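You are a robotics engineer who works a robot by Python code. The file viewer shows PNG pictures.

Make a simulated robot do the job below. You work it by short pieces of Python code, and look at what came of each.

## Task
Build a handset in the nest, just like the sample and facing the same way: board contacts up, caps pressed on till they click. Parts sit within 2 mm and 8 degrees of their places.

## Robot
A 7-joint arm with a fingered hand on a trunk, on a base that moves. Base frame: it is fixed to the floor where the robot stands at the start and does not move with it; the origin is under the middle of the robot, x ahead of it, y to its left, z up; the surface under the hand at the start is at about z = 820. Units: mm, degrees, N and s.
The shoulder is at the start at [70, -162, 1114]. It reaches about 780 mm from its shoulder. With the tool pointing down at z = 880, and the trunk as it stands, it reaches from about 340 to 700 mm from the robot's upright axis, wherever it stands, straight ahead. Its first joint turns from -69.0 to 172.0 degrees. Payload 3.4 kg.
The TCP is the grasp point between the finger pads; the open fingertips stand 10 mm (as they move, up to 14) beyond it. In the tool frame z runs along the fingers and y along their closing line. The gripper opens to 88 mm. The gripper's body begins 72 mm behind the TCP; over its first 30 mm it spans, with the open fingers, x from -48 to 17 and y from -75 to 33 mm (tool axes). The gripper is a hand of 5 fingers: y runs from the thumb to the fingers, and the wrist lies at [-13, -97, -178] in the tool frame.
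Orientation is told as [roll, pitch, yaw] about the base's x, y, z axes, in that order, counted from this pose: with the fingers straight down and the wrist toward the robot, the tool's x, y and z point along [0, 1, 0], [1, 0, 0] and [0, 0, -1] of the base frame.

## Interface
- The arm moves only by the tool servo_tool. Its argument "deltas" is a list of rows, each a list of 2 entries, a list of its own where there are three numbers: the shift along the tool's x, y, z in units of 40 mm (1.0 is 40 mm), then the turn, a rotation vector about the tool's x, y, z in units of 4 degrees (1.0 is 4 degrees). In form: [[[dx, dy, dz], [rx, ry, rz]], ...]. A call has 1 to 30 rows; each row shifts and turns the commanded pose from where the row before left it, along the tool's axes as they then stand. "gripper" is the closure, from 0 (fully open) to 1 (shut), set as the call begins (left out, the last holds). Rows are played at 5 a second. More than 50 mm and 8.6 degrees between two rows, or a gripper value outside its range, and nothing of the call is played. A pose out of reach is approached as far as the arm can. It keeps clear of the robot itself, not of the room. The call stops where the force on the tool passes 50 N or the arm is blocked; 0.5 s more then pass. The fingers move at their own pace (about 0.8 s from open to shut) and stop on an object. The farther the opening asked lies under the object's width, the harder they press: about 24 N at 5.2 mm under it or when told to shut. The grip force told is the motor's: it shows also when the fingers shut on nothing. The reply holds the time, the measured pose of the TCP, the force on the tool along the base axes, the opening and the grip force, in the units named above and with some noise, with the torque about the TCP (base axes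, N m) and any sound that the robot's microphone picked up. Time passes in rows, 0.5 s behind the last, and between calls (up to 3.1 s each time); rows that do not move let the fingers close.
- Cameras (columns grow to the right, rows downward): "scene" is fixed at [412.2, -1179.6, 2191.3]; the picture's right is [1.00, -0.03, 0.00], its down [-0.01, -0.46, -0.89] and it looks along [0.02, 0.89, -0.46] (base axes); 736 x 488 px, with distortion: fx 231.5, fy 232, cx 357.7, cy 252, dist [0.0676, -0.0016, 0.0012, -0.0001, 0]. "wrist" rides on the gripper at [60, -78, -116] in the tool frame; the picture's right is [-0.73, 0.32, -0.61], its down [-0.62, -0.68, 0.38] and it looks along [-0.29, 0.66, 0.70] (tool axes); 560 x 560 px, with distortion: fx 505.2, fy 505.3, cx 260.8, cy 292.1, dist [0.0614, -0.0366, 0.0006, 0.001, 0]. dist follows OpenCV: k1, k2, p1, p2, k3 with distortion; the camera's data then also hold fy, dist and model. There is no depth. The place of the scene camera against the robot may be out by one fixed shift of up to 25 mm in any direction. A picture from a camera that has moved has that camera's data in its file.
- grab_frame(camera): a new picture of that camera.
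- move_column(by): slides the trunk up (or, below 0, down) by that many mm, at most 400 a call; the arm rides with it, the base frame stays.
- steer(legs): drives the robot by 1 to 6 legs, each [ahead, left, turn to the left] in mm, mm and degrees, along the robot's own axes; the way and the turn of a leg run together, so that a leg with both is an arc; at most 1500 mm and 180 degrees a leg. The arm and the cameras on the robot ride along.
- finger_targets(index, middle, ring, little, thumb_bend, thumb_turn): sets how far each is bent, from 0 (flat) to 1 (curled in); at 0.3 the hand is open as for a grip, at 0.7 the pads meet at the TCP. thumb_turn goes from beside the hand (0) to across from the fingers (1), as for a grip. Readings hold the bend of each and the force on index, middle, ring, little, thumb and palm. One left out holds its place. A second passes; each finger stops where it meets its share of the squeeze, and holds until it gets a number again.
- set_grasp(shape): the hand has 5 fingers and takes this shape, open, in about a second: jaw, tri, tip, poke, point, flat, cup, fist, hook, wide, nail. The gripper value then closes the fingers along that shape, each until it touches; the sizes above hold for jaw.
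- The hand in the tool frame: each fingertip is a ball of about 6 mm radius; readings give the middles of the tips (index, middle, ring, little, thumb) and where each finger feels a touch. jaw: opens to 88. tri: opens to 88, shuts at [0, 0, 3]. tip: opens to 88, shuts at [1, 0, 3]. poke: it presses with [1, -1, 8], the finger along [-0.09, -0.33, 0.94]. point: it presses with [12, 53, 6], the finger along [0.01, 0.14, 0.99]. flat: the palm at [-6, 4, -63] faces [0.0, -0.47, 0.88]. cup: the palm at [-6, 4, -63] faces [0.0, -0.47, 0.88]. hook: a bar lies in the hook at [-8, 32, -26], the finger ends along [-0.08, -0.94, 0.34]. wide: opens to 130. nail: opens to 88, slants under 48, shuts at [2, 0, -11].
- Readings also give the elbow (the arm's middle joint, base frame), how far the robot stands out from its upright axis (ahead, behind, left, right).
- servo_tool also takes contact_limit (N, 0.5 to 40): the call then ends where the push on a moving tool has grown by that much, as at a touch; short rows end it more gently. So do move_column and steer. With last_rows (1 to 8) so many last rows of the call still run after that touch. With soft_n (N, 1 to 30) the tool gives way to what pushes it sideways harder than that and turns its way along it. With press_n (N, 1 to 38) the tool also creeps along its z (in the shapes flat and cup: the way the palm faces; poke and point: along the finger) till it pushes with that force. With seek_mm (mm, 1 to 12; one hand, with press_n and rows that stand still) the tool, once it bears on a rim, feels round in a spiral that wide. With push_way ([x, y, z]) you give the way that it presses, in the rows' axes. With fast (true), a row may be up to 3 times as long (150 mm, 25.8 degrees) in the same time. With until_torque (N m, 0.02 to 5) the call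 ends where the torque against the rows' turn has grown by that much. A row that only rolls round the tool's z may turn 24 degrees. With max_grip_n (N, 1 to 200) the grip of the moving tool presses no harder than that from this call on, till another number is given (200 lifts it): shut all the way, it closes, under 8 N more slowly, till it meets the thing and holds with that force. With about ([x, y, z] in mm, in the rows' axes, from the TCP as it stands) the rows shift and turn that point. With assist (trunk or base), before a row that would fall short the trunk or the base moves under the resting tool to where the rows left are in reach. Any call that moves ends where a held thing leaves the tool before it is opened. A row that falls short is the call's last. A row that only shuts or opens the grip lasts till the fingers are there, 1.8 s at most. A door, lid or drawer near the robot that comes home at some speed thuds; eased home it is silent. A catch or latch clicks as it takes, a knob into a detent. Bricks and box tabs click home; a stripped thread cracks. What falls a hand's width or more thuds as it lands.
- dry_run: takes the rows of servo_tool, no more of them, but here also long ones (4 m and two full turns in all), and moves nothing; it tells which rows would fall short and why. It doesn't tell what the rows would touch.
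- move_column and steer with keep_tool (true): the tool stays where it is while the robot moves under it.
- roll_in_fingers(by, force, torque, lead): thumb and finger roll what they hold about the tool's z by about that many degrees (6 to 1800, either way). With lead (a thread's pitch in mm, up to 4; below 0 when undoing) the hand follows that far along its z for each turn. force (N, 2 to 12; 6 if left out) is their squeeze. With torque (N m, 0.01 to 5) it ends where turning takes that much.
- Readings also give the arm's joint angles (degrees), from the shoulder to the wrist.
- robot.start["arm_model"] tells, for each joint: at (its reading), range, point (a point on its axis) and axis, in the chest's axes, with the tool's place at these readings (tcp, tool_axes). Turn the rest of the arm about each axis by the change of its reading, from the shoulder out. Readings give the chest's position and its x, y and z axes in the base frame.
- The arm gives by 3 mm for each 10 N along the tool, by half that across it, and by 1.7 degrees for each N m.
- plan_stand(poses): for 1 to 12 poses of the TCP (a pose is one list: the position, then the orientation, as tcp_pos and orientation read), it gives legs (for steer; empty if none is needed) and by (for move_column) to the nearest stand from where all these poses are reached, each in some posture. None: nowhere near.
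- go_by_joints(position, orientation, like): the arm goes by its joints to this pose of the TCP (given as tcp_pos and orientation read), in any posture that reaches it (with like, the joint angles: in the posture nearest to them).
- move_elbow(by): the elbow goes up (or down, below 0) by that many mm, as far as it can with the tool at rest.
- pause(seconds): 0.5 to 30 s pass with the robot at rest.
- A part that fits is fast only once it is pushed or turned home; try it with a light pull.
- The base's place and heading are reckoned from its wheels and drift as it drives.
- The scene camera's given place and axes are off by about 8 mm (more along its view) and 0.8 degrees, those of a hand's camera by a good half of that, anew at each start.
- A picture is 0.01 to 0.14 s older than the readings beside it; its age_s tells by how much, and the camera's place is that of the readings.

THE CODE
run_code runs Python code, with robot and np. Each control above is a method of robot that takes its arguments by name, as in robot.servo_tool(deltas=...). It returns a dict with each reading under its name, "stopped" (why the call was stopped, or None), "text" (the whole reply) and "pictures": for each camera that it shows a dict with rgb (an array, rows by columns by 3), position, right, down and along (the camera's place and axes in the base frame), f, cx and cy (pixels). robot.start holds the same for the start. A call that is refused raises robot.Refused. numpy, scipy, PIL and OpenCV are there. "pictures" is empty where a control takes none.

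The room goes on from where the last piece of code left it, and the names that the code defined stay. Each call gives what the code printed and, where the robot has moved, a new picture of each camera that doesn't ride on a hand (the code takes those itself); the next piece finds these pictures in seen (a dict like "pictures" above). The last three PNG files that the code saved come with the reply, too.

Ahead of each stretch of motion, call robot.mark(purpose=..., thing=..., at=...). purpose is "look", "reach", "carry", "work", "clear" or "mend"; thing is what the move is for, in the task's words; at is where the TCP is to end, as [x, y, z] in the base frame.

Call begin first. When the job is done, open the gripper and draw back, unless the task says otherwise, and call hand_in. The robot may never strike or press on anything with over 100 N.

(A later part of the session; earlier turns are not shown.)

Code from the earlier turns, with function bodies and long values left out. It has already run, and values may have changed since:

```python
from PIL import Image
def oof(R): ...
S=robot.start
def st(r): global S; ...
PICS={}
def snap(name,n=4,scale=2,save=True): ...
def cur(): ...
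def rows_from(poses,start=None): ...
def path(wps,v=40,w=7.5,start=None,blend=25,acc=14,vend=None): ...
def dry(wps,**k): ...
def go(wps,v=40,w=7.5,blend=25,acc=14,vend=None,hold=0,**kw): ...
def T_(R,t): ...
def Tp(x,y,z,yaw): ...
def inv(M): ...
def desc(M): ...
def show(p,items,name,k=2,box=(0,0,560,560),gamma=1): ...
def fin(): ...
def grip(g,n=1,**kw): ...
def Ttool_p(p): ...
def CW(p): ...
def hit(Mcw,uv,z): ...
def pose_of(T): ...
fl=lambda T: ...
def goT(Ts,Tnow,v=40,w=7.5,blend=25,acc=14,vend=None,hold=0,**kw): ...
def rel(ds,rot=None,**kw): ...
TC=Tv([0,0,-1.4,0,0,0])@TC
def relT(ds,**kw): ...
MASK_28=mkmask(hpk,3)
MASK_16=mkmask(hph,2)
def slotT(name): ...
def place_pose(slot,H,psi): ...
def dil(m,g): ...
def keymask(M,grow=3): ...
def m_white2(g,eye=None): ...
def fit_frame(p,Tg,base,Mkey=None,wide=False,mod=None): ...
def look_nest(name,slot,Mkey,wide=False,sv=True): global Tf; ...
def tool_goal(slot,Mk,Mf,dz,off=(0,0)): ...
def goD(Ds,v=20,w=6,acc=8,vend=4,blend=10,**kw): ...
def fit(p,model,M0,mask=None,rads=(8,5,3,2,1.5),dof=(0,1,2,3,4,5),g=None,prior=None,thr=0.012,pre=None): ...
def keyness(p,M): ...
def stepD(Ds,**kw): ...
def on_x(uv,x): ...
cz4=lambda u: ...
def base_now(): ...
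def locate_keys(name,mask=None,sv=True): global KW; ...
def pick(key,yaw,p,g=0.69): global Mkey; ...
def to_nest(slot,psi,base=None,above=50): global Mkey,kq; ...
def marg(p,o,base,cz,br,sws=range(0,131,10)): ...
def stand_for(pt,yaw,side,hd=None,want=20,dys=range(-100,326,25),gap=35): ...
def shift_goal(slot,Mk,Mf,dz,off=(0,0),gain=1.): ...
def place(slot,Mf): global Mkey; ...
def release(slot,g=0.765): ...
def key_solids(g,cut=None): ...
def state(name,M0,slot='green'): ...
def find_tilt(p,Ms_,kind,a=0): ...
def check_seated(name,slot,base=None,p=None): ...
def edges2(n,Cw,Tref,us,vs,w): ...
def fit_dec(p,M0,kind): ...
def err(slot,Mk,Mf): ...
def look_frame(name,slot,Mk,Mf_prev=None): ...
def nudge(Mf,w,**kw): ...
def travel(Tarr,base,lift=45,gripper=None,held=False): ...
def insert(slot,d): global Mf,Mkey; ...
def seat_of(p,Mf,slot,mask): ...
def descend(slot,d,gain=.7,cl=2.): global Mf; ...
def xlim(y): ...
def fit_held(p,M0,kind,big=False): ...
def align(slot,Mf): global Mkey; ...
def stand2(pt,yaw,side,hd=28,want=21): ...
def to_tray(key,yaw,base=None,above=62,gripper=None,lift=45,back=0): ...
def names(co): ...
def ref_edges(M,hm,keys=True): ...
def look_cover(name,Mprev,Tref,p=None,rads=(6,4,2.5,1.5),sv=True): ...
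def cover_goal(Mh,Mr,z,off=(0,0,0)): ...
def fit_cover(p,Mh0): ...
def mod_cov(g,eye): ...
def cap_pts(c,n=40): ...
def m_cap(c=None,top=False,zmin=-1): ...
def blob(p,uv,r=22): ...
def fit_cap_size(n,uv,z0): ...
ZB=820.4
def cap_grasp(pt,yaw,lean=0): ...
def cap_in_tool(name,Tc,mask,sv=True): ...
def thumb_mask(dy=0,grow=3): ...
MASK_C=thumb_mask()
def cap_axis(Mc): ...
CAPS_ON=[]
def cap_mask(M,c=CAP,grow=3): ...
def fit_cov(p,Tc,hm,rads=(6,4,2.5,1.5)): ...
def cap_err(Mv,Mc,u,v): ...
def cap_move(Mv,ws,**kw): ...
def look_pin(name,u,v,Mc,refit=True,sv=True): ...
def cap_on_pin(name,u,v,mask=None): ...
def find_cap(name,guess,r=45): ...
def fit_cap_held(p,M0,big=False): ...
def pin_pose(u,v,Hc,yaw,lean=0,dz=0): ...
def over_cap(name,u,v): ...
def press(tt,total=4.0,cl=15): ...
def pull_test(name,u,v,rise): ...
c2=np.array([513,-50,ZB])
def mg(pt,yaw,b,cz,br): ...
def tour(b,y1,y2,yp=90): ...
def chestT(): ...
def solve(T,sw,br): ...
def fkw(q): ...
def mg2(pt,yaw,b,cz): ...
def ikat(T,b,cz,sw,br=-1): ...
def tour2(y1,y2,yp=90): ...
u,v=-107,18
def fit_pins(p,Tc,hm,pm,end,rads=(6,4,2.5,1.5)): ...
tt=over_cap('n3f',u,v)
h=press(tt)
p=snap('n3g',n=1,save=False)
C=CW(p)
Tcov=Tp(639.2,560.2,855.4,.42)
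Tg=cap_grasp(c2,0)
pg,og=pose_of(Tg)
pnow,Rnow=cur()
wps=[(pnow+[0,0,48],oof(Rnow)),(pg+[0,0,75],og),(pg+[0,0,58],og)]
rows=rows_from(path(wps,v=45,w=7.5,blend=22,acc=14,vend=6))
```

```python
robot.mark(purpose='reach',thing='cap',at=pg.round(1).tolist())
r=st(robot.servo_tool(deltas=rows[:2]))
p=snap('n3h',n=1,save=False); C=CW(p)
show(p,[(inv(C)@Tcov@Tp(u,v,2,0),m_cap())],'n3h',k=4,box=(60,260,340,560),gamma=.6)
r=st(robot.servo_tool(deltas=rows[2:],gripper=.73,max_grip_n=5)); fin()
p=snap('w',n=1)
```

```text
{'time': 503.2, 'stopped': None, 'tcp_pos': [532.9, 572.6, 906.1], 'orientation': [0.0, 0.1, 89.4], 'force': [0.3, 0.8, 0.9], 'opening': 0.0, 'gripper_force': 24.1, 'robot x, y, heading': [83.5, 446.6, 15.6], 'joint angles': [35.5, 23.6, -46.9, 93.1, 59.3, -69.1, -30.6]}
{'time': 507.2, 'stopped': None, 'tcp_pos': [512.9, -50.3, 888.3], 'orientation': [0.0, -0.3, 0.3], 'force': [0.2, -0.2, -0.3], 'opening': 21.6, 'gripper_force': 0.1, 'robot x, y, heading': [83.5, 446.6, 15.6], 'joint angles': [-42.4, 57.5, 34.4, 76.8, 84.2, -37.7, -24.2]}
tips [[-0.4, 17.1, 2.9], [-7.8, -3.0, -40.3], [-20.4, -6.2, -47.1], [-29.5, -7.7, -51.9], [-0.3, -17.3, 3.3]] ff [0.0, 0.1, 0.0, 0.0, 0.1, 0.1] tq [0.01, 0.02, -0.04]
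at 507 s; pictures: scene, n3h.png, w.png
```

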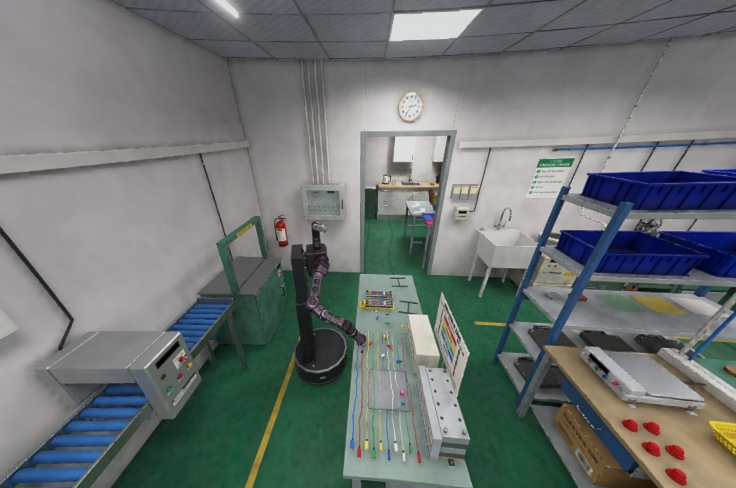

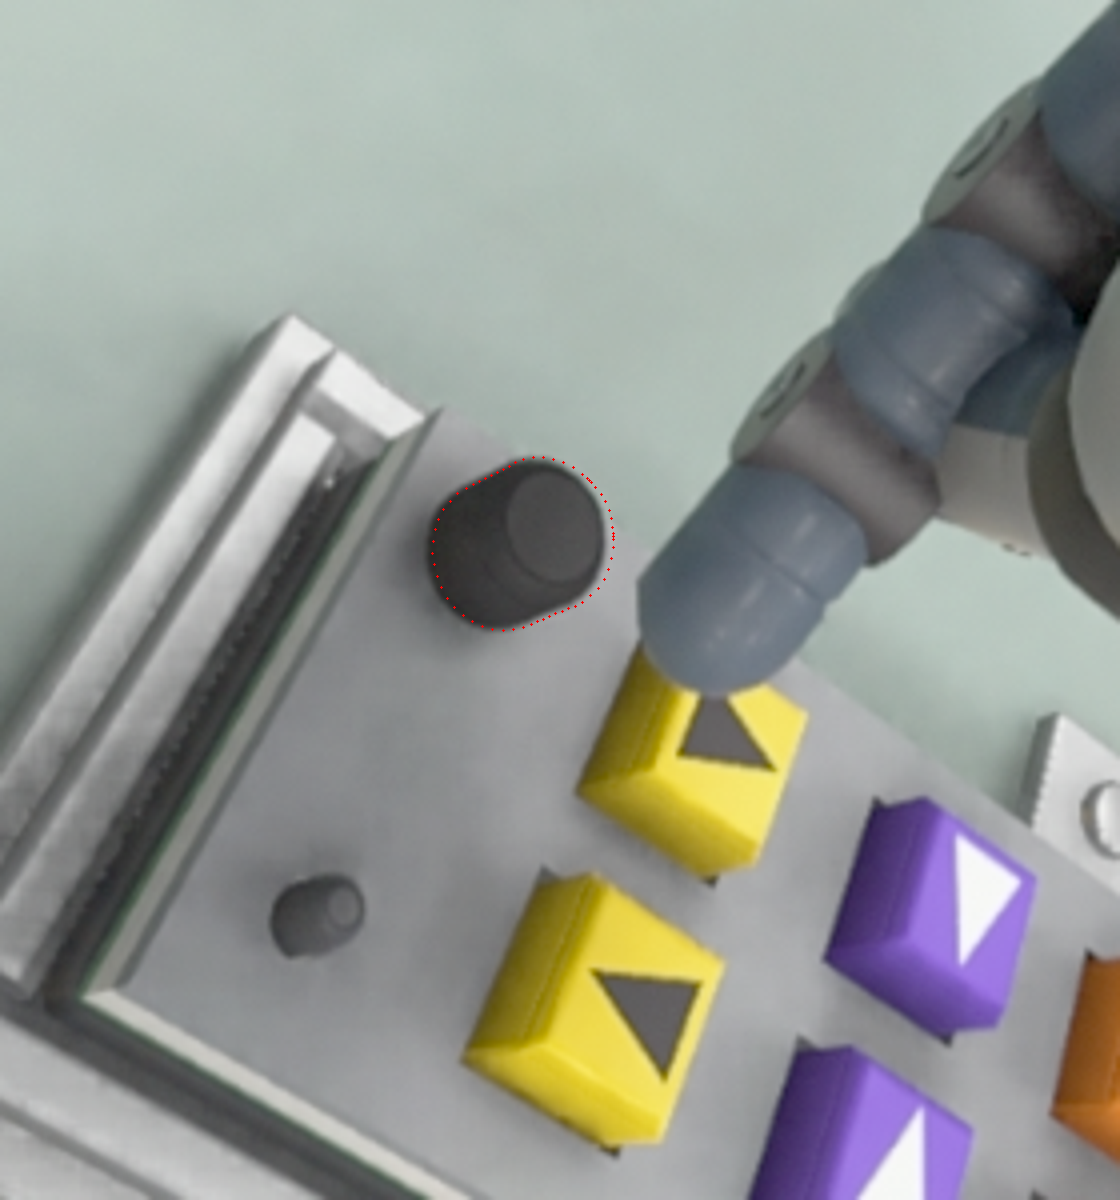

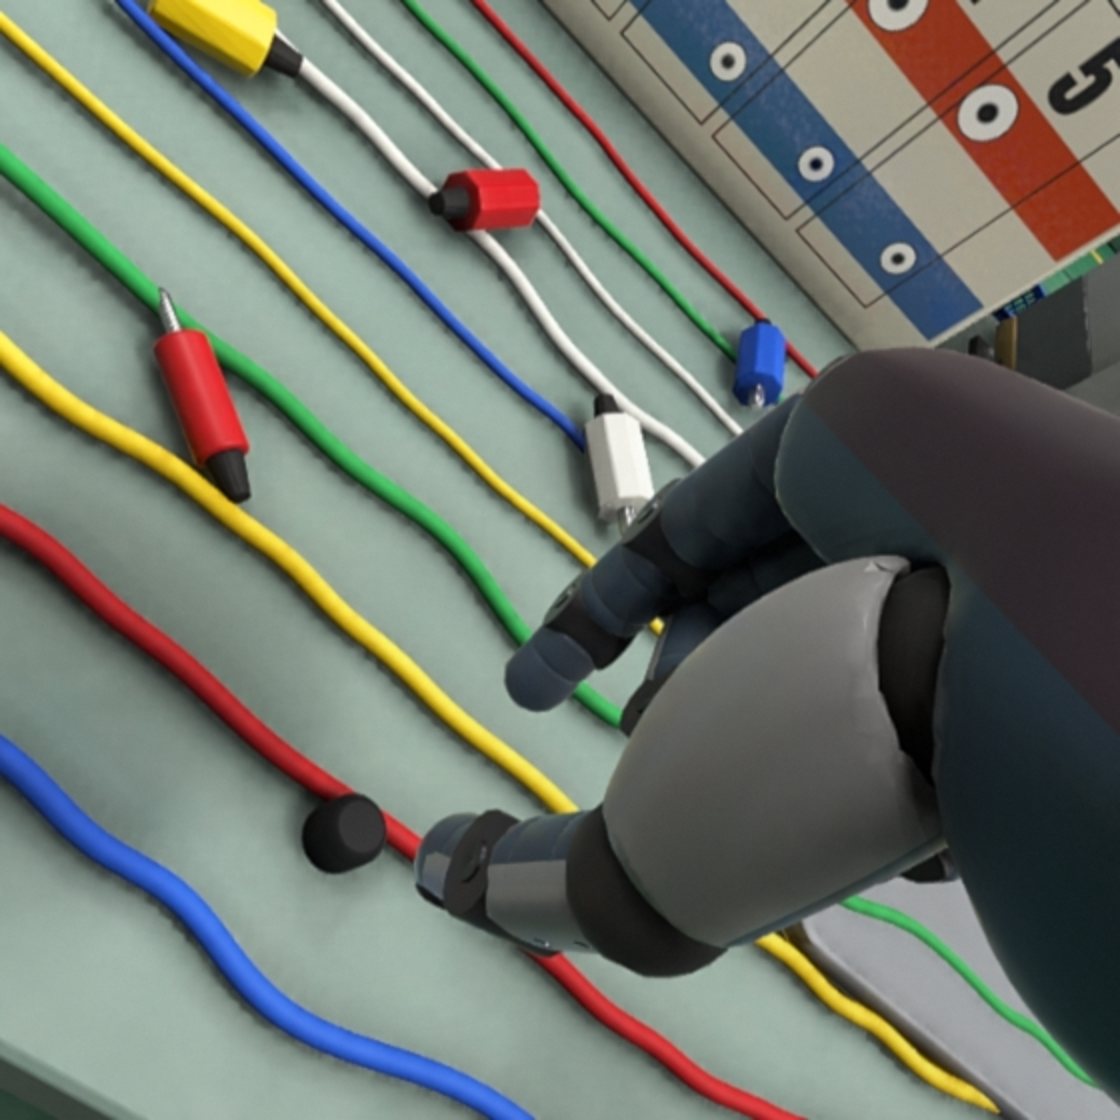

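```python
Tcap,p=find_cap('c2a',c2)
Tg=cap_grasp(Tcap[:3,3],0)
robot.mark(purpose='reach',thing='cap',at=Tg[:3,3].round(1).tolist())
goT([Tp(0,0,30,0)@Tg,Tp(0,0,5,0)@Tg],Ttool_p(p),v=20,acc=8,vend=4,blend=12)
M,p=cap_in_tool('c2b',Tcap,MASK_28)
```

```text
c2a [516.52 -25.97 820.4 ] guess [513.  -50.  820.4] 0.283 0.93 14
{'time': 508.9, 'stopped': None, 'tcp_pos': [514.6, -26.4, 835.7], 'orientation': [0.1, 0.2, -0.3], 'force': [0.0, 0.1, -0.5], 'opening': 21.6, 'gripper_force': 0.1, 'robot x, y, heading': [83.5, 446.6, 15.6], 'joint angles': [-33.5, 54.6, 22.6, 73.4, 79.2, -32.5, -22.5]}
c2b cap [514.25 -26.15 819.67] in tool [ 0.35 -0.28 16.13] 0.273 0.79 24
at 509 s; pictures: scene, c2a.png, c2b.png
```

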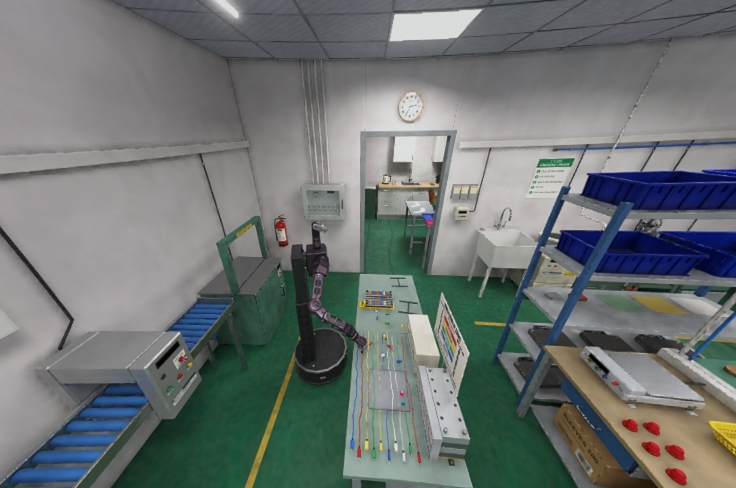

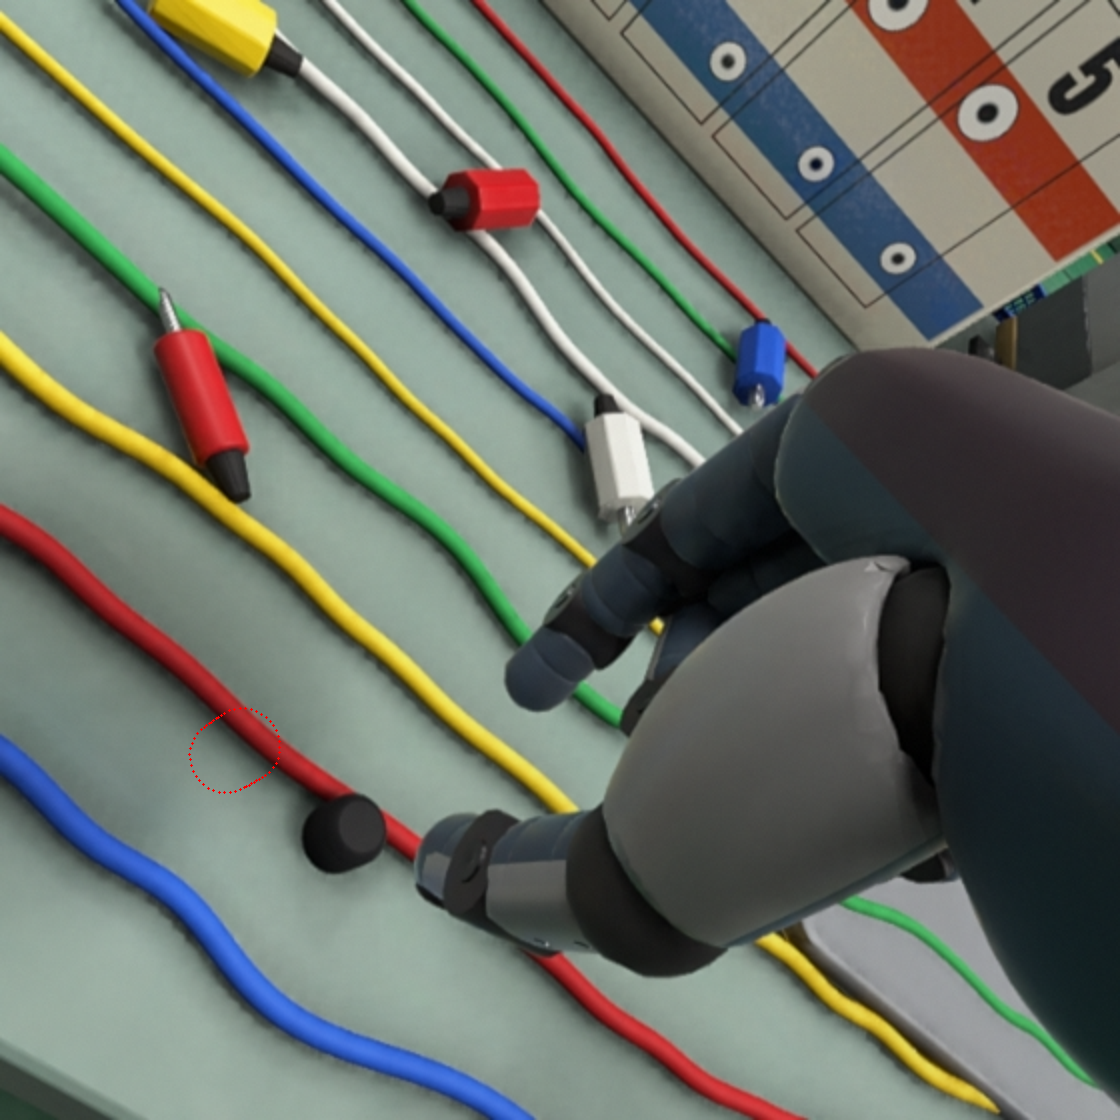

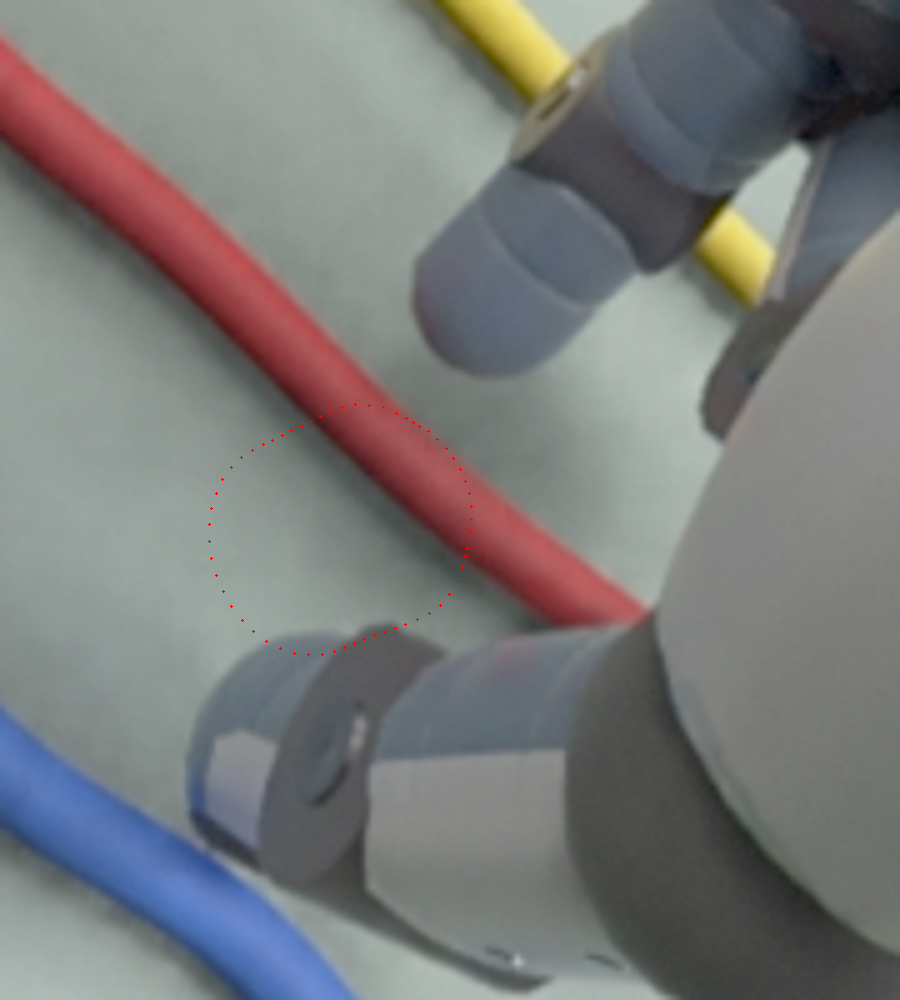

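```python
p=PICS['c2a']; C=CW(p); c=hit(C,np.array([[172.,416.5]]),ZB+5.9)[0]
M,inf=fit(p,m_cap(),inv(C)@Tp(c[0],c[1],ZB,0),MASK_28|MASK_16,dof=(0,1),rads=(3,2,1.5)); Tcap=fl(C@M); print(c,desc(Tcap),inf['mad'],inf['inl'],inf['n'])
show(p,[(M,m_cap())],'c2a',k=6,box=(110,350,270,480))
p2=PICS['c2b']; show(p2,[(inv(CW(p2))@Tcap,m_cap())],'c2b',k=3,box=(170,280,450,560),gamma=.6)
```

```text
[515.06683103 -53.08979627 826.3       ] [515.72 -53.45 820.4    0.     0.     0.  ] 0.099 0.98 56
at 509 s; pictures: c2a.png, c2b.png
```

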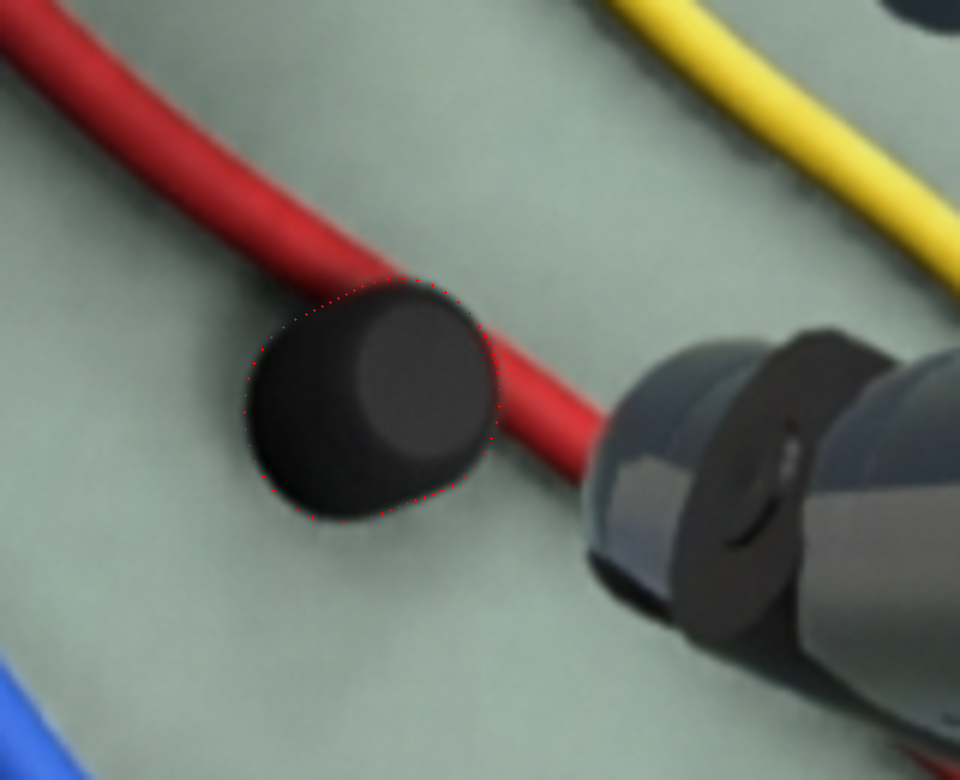

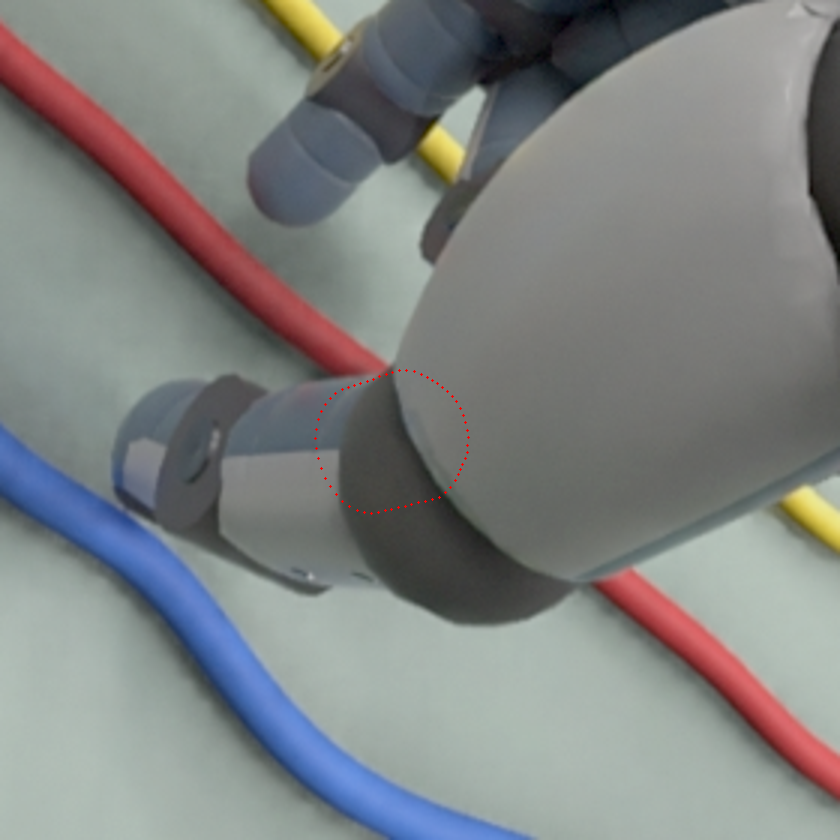

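```python
Tg=cap_grasp(Tcap[:3,3],0)
robot.mark(purpose='reach',thing='cap',at=Tg[:3,3].round(1).tolist())
d=Tg[:3,3]-Ttool_p(p2)[:3,3]; print(d)
rel([[d[0]*.3,d[1]*.25,5],[d[0]*.5,d[1]*.5,2],[d[0]*.2,d[1]*.25,-2],[0,0,-5]])
M,p=cap_in_tool('c2c',Tcap,MASK_28)
```

```text
[  1.12847687 -27.21931598  -4.90164849]
{'time': 510.2, 'stopped': None, 'tcp_pos': [516.4, -54.4, 835.4], 'orientation': [0.1, 0.2, -0.4], 'force': [0.4, 0.6, 0.6], 'opening': 21.6, 'gripper_force': 0.1, 'robot x, y, heading': [83.5, 446.6, 15.6], 'joint angles': [-29.5, 54.9, 23.4, 65.2, 86.5, -35.4, -33.6]}
c2c cap [515.38 -54.02 820.06] in tool [-0.04 -0.69 16.01] 0.089 0.96 46
at 510 s; pictures: scene, c2c.png
```

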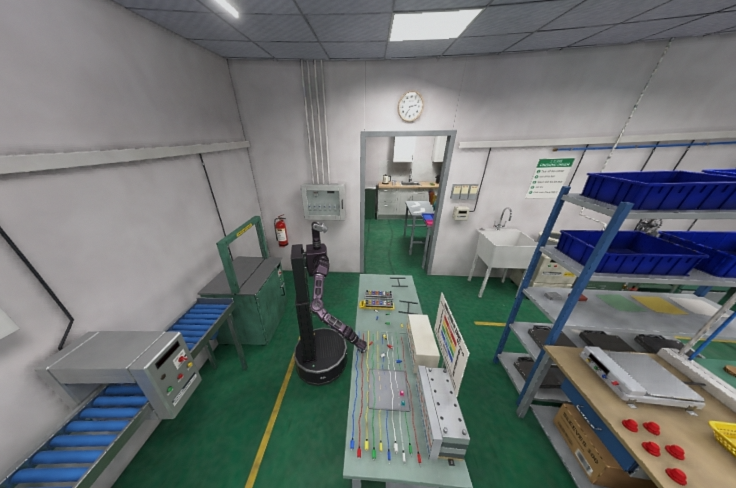

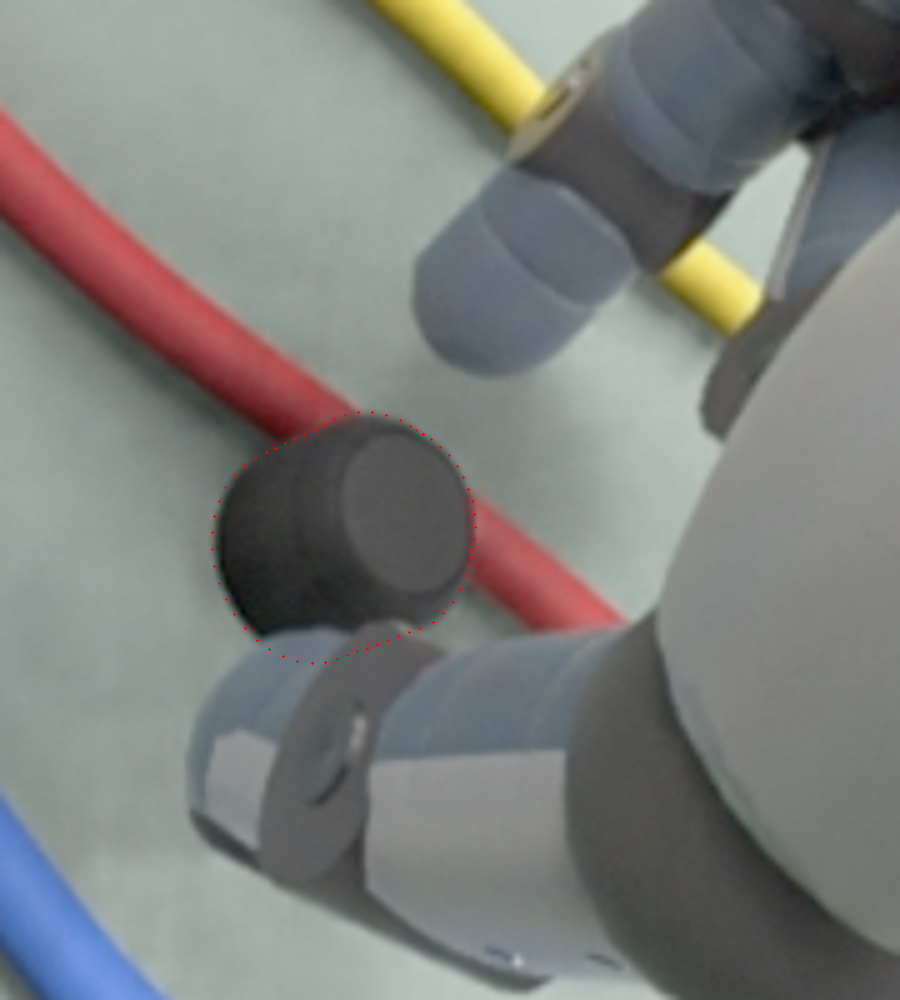

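```python
relT([[-.3,-.25,2.2],[0,0,1.7],[0,0,1.2]],contact_limit=2.5); fin()
M,p=cap_in_tool('c2d',Tcap,MASK_28)
```

```text
{'time': 511.0, 'stopped': None, 'tcp_pos': [516.7, -52.2, 832.5], 'orientation': [0.0, 0.3, -0.3], 'force': [0.2, 0.6, 0.7], 'opening': 21.6, 'gripper_force': 0.0, 'robot x, y, heading': [83.5, 446.6, 15.6], 'joint angles': [-28.2, 54.6, 22.6, 64.2, 86.5, -35.4, -34.5]}
tips [[-0.4, 17.1, 2.9], [-7.8, -3.0, -40.3], [-20.4, -6.2, -47.1], [-29.5, -7.7, -51.9], [-0.3, -17.3, 3.3]] ff [0.1, 0.1, 0.1, 0.0, 0.1, 0.1] tq [0.02, 0.03, -0.03]
c2d cap [514.71 -52.86 819.89] in tool [-0.41 -2.09 12.07] 0.107 0.98 44
at 511 s; pictures: scene, c2d.png
```

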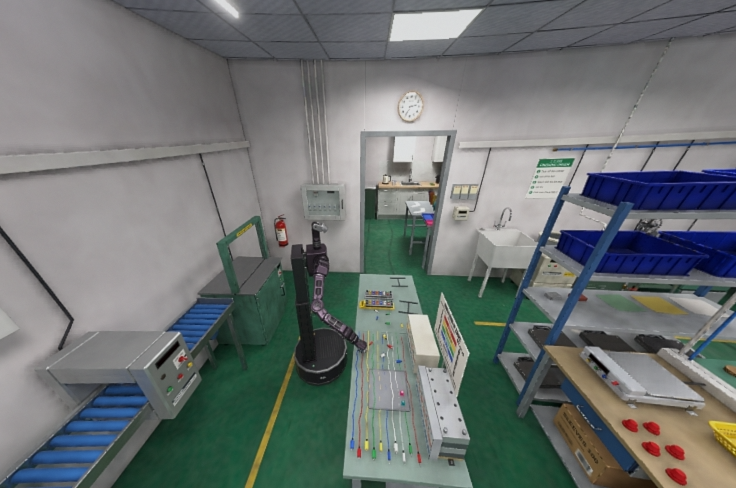

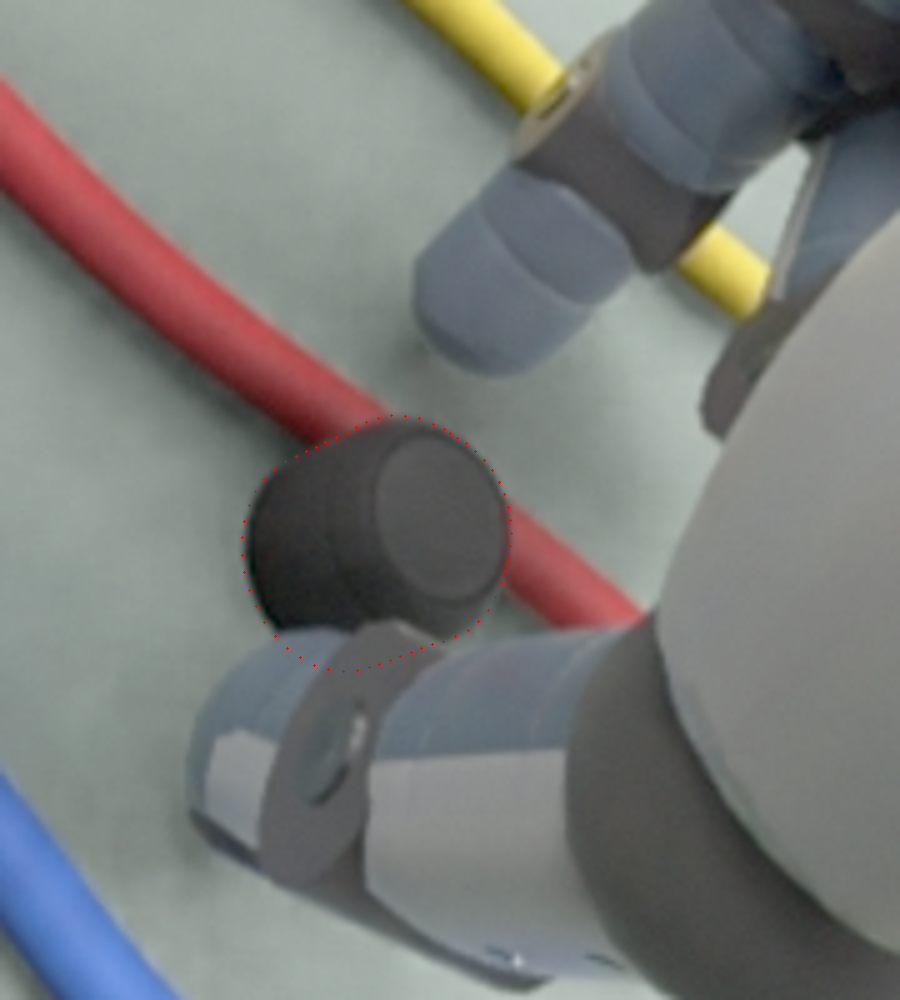

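```python
relT([[-.6,-1.2,1.1]],contact_limit=2.5); fin()
M,p=cap_in_tool('c2e',Tcap,MASK_28)
```

```text
{'time': 511.7, 'stopped': None, 'tcp_pos': [516.5, -53.8, 831.0], 'orientation': [0.0, 0.2, -0.4], 'force': [0.3, -0.3, 0.7], 'opening': 21.6, 'gripper_force': 0.0, 'robot x, y, heading': [83.5, 446.6, 15.6], 'joint angles': [-27.9, 54.5, 22.6, 63.7, 86.8, -35.4, -35.1]}
tips [[-0.4, 17.1, 2.9], [-7.8, -3.0, -40.3], [-20.4, -6.2, -47.1], [-29.5, -7.7, -51.9], [-0.3, -17.3, 3.3]] ff [0.0, 0.0, 0.1, 0.0, 0.1, 0.0] tq [-0.03, 0.0, 0.03]
c2e cap [514.23 -53.08 819.81] in tool [ 0.78 -1.51 10.79] 0.132 0.96 50
at 512 s; pictures: scene, c2e.png
```

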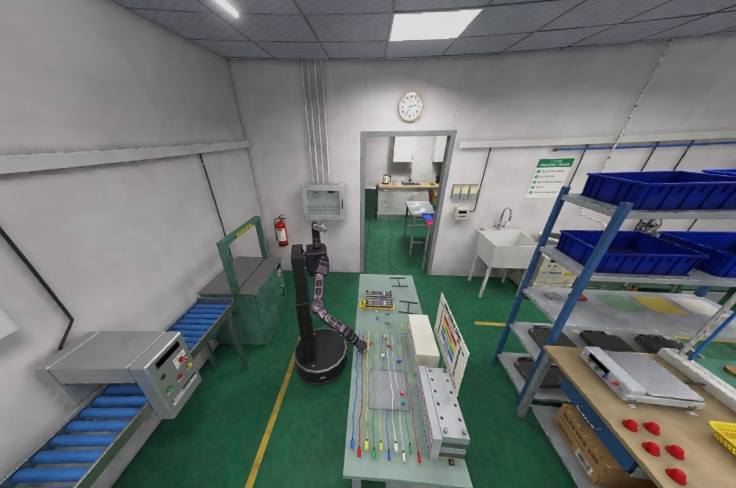

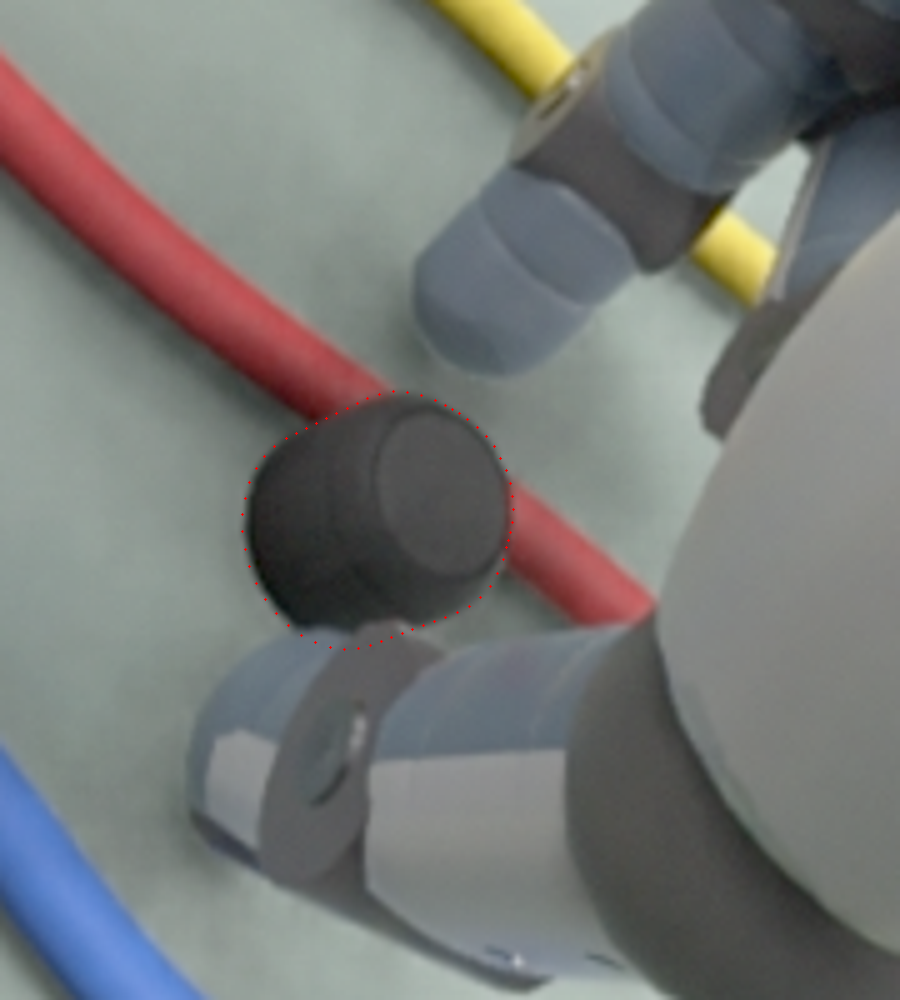

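```python
grip(1.0,max_grip_n=5)
p=snap('c2f',n=1,save=False); Mc,inf=fit_cap_held(p,M,True); print(cap_axis(Mc),inf['mad'],inf['inl'])
show(p,[(Mc,m_cap())],'c2f',k=5,box=(170,280,350,480),gamma=.55)
```

```text
{'time': 513.1, 'stopped': None, 'tcp_pos': [516.6, -53.7, 831.1], 'orientation': [0.0, 0.2, -0.4], 'force': [-0.5, 0.6, -0.7], 'opening': 8.1, 'gripper_force': 5.1, 'robot x, y, heading': [83.5, 446.6, 15.6], 'joint angles': [-27.9, 54.5, 22.6, 63.7, 86.8, -35.4, -35.1]}
tips [[0.9, 11.6, 3.4], [-8.3, -2.6, -43.9], [-20.5, -5.1, -49.7], [-30.4, -6.4, -54.8], [-1.2, -11.4, 3.0]] ff [5.2, 0.0, 0.1, 0.0, 5.1, 0.0] tq [-0.01, -0.05, -0.02]
base [ 0.58 -0.13 10.79] tilt(x,y) [ 0.3 -0.4] 0.112 1.0
at 513 s; pictures: scene, c2f.png
```

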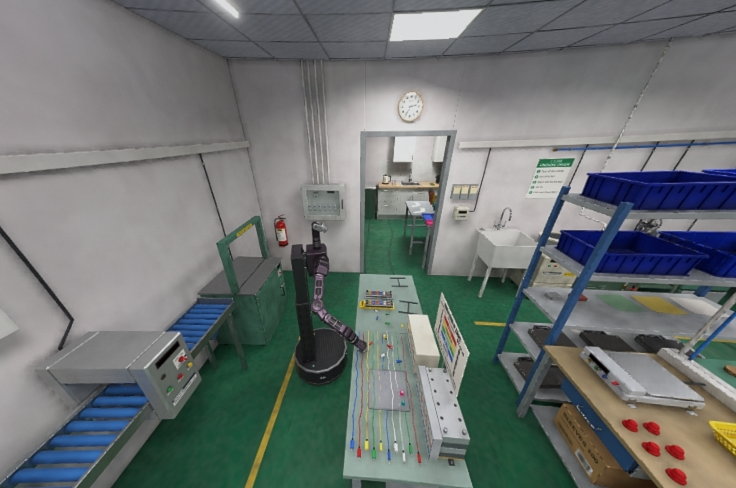

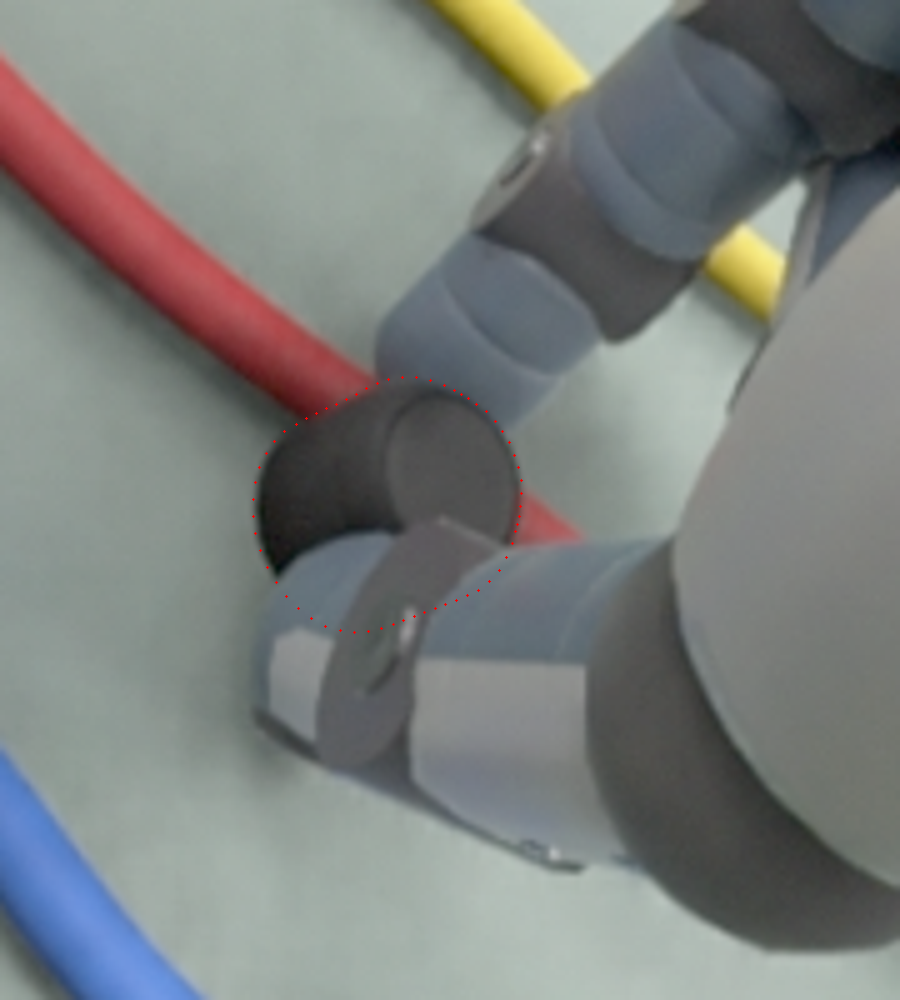

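```python
CAPS_ON.append((-107,18))
u,v=-107,-18
Mc0=Mc.copy()
Tpl=pin_pose(u,v,TC@Mc,90,0)
robot.mark(purpose='carry',thing='cap',at=Tpl[:3,3].round(1).tolist())
pnow,Rnow=cur(); pp,oo=pose_of(Tpl)
wps=[(pnow+[0,0,80],oof(Rnow)),(pp+[0,0,45],oo),(pp+[0,0,20],oo)]
n,t=dry(wps,v=40,acc=11,blend=22,vend=5); print(n,t); assert 'every row is in reach' in t
go(wps,v=40,acc=11,blend=22,vend=5); fin()
p=snap('n4a',n=1,save=False); Mc,inf=fit_cap_held(p,Mc0,True); print(cap_axis(Mc),inf['mad'],inf['inl'])
Mv,Mc,e=look_pin('n4a',u,v,Mc,refit=False)
```

```text
23 every row is in reach
fingertips at the last pose, as now bent (base frame): [[530.0, 553.0, 882.0], [539.0, 539.0, 930.0], [552.0, 536.0, 936.0], [561.0, 535.0, 941.0], [532.0, 531.0, 883.0]]
{'time': 518.2, 'stopped': None, 'tcp_pos': [531.8, 541.7, 887.5], 'orientation': [-0.2, 0.0, 90.1], 'force': [0.1, -0.5, 0.3], 'opening': 5.9, 'gripper_force': 5.0, 'robot x, y, heading': [83.5, 446.6, 15.6], 'joint angles': [32.7, 28.3, -47.1, 93.6, 62.4, -65.7, -35.0]}
tips [[1.1, 10.5, 3.9], [-8.0, -2.5, -48.4], [-20.9, -4.2, -54.0], [-30.6, -5.6, -58.7], [-0.7, -11.2, 3.0]] ff [4.5, 0.0, 0.1, 0.1, 4.6, 0.0] tq [-0.02, 0.0, -0.03]
base [ 1.68 -1.97 10.9 ] tilt(x,y) [ 1.3 -1.1] 0.119 0.95
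n4a base [ 1.68 -1.97 10.9 ] tilt(x,y) [ 1.3 -1.1] None | cover [639.08 560.31 856.05  -0.     0.     0.47] 0.088 0.77 86 | cap off pin [-2.38 -1.23 20.12]
at 518 s; pictures: scene, n4a.png
```

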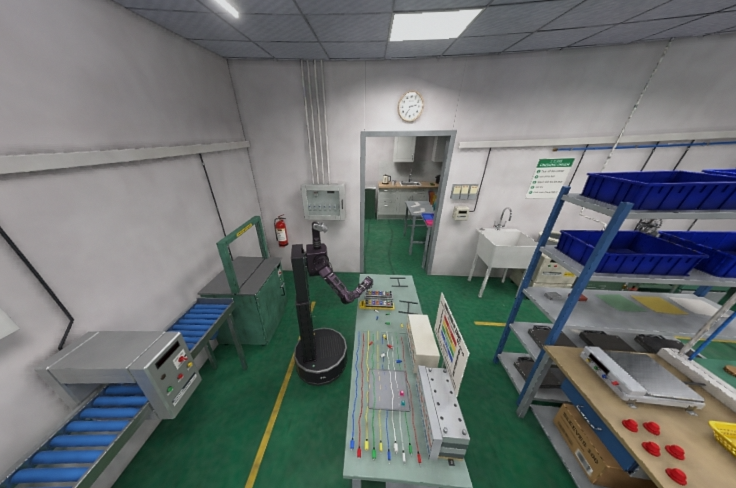

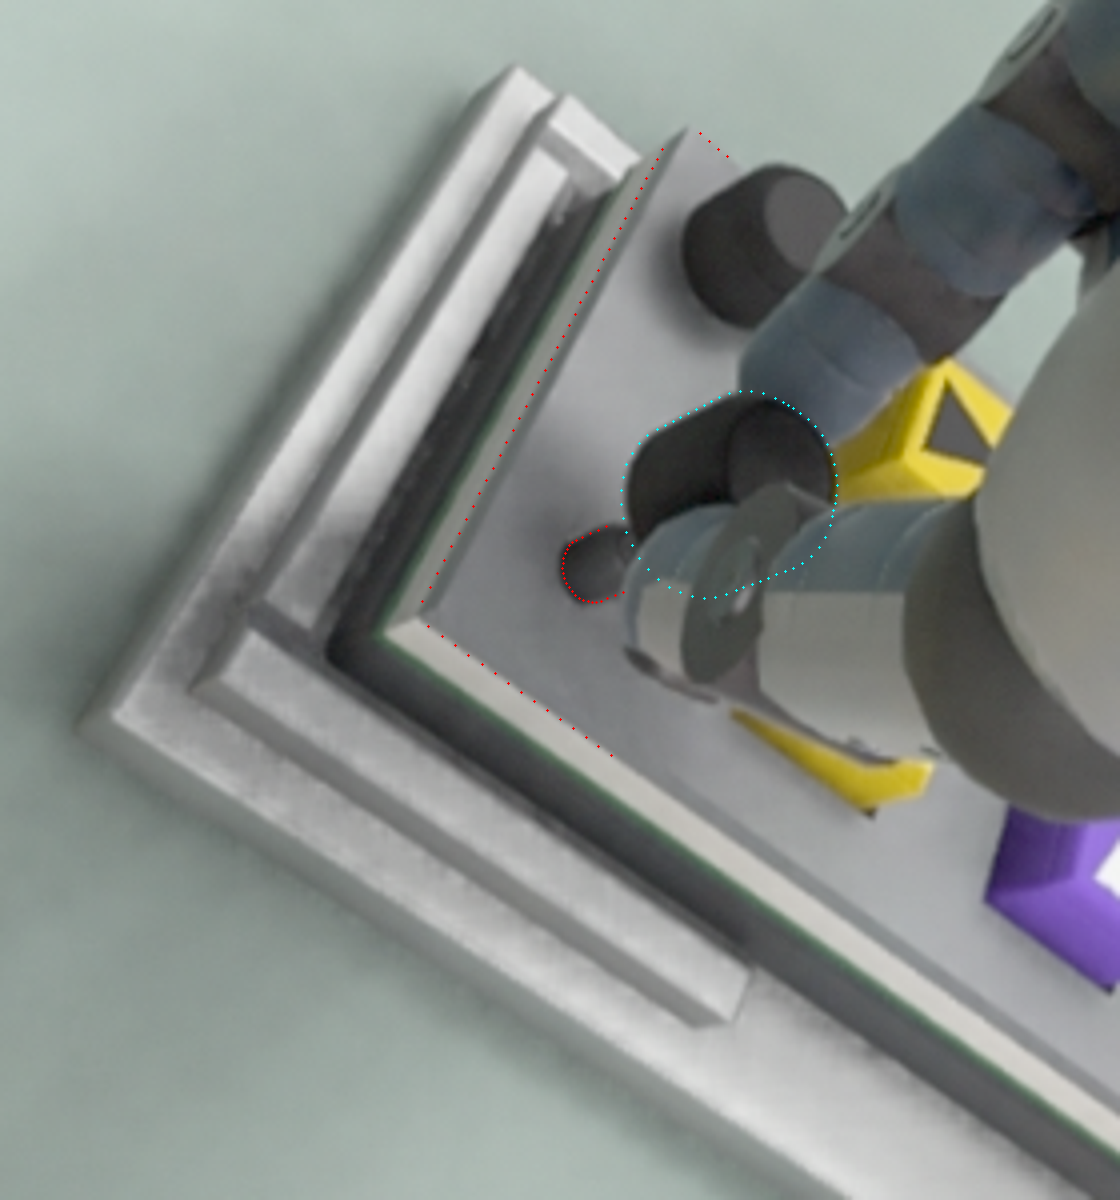

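```python
for nm,M0_ in (('c2f',Mc0),('n4a',Mc)):
    p=PICS[nm]
    for dz in (0,1,2,3):
        ray=(TC@M0_)[:3,3]-TC[:3,3]; ray=ray/ray[2]
        Mi=inv(TC)@T_(np.eye(3),ray*dz)@TC@M0_
        M_,inf=fit(p,m_cap(),Mi,MASK_C,dof=(0,1,2,3,4),rads=(2,1.5,1.2),prior=[1,1,.02,2,2,1],thr=.008)
        print(nm,dz,cap_axis(M_),inf['mad'],inf['inl'],inf['n'],round(float(np.sqrt(np.mean(np.minimum(inf['r']**2,.3)))),3))
I=Image.new('RGB',(1400,700))
for k,nm in enumerate(('c2f','n4a')):
    im=(255*(PICS[nm]['rgb'][330:430,195:295]/255.)**.5).astype(np.uint8); I.paste(Image.fromarray(im).resize((700,700),Image.BICUBIC),(700*k,0))
I.save('cmp.png')
```

```text
c2f 0 base [ 0.57 -0.09 10.79] tilt(x,y) [ 0.4 -0.7] 0.092 1.0 35 0.196
c2f 1 base [ 0.25  0.52 11.79] tilt(x,y) [-1.3  0.3] 0.141 1.0 35 0.228
c2f 2 base [-0.13  1.25 12.79] tilt(x,y) [-2.2  0.7] 0.184 1.0 34 0.278
c2f 3 base [-0.56  2.04 13.79] tilt(x,y) [-2.8  0.5] 0.209 0.91 34 0.327
n4a 0 base [ 1.51 -1.61 10.89] tilt(x,y) [ 2.6 -3.8] 0.086 0.92 38 0.212
n4a 1 base [ 1.11 -0.96 11.89] tilt(x,y) [ 1.9 -3.1] 0.066 0.92 39 0.191
n4a 2 base [ 0.77 -0.43 12.89] tilt(x,y) [ 0.8 -1.4] 0.063 0.95 39 0.186
n4a 3 base [ 0.41  0.13 13.89] tilt(x,y) [-0.2 -0. ] 0.083 0.95 39 0.188
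at 518 s; pictures: cmp.png
```

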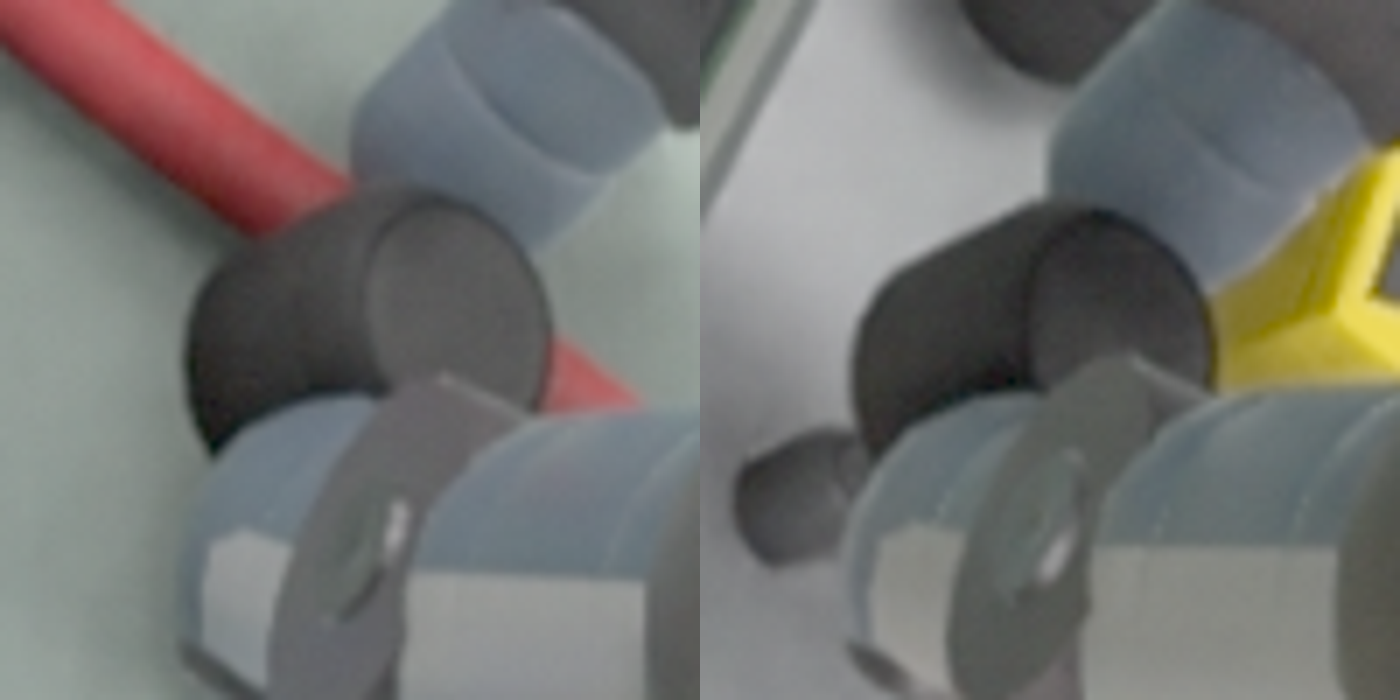

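```python
p=PICS['n4a']; ray=(TC@Mc)[:3,3]-TC[:3,3]; ray=ray/ray[2]
Mc,inf=fit(p,m_cap(),inv(TC)@T_(np.eye(3),ray*1.6)@TC@Mc,MASK_C,dof=(0,1,2,3,4),rads=(2,1.5,1.2),prior=[1,1,.02,2,2,1],thr=.008)
e=cap_err(Mv,Mc,u,v); print(cap_axis(Mc),e)
dx,dy=-.8*e[0],-.8*e[1]; dz=e[2]-10.3
cap_move(Mv,[[dx,dy,-dz*.45],[dx,dy,-dz*.8],[dx,dy,-dz]]); fin()
Mv,Mc,e=look_pin('n4b',u,v,Mc)
```

```text
base [ 0.9  -0.63 12.49] tilt(x,y) [ 1.3 -2.2] [-1.58918858  0.10554551 18.52458002]
{'time': 519.0, 'stopped': None, 'tcp_pos': [532.6, 541.4, 877.2], 'orientation': [-0.2, 0.0, 90.1], 'force': [-0.5, 0.0, 0.3], 'opening': 6.4, 'gripper_force': 4.7, 'robot x, y, heading': [83.5, 446.6, 15.6], 'joint angles': [32.2, 27.9, -47.3, 92.1, 62.3, -64.7, -36.3]}
tips [[0.9, 10.5, 3.9], [-8.0, -2.5, -48.4], [-20.9, -4.2, -54.0], [-30.6, -5.6, -58.7], [-0.7, -11.2, 3.0]] ff [5.4, 0.0, 0.0, 0.0, 5.3, 0.0] tq [0.02, -0.01, -0.01]
n4b base [ 0.69 -0.49 12.49] tilt(x,y) [ 1.4 -2.4] (0.144, 0.95) | cover [639.   560.44 855.12   0.     0.     0.46] 0.069 0.86 63 | cap off pin [-0.61 -0.15 10.  ]
at 519 s; pictures: scene, n4b.png
```

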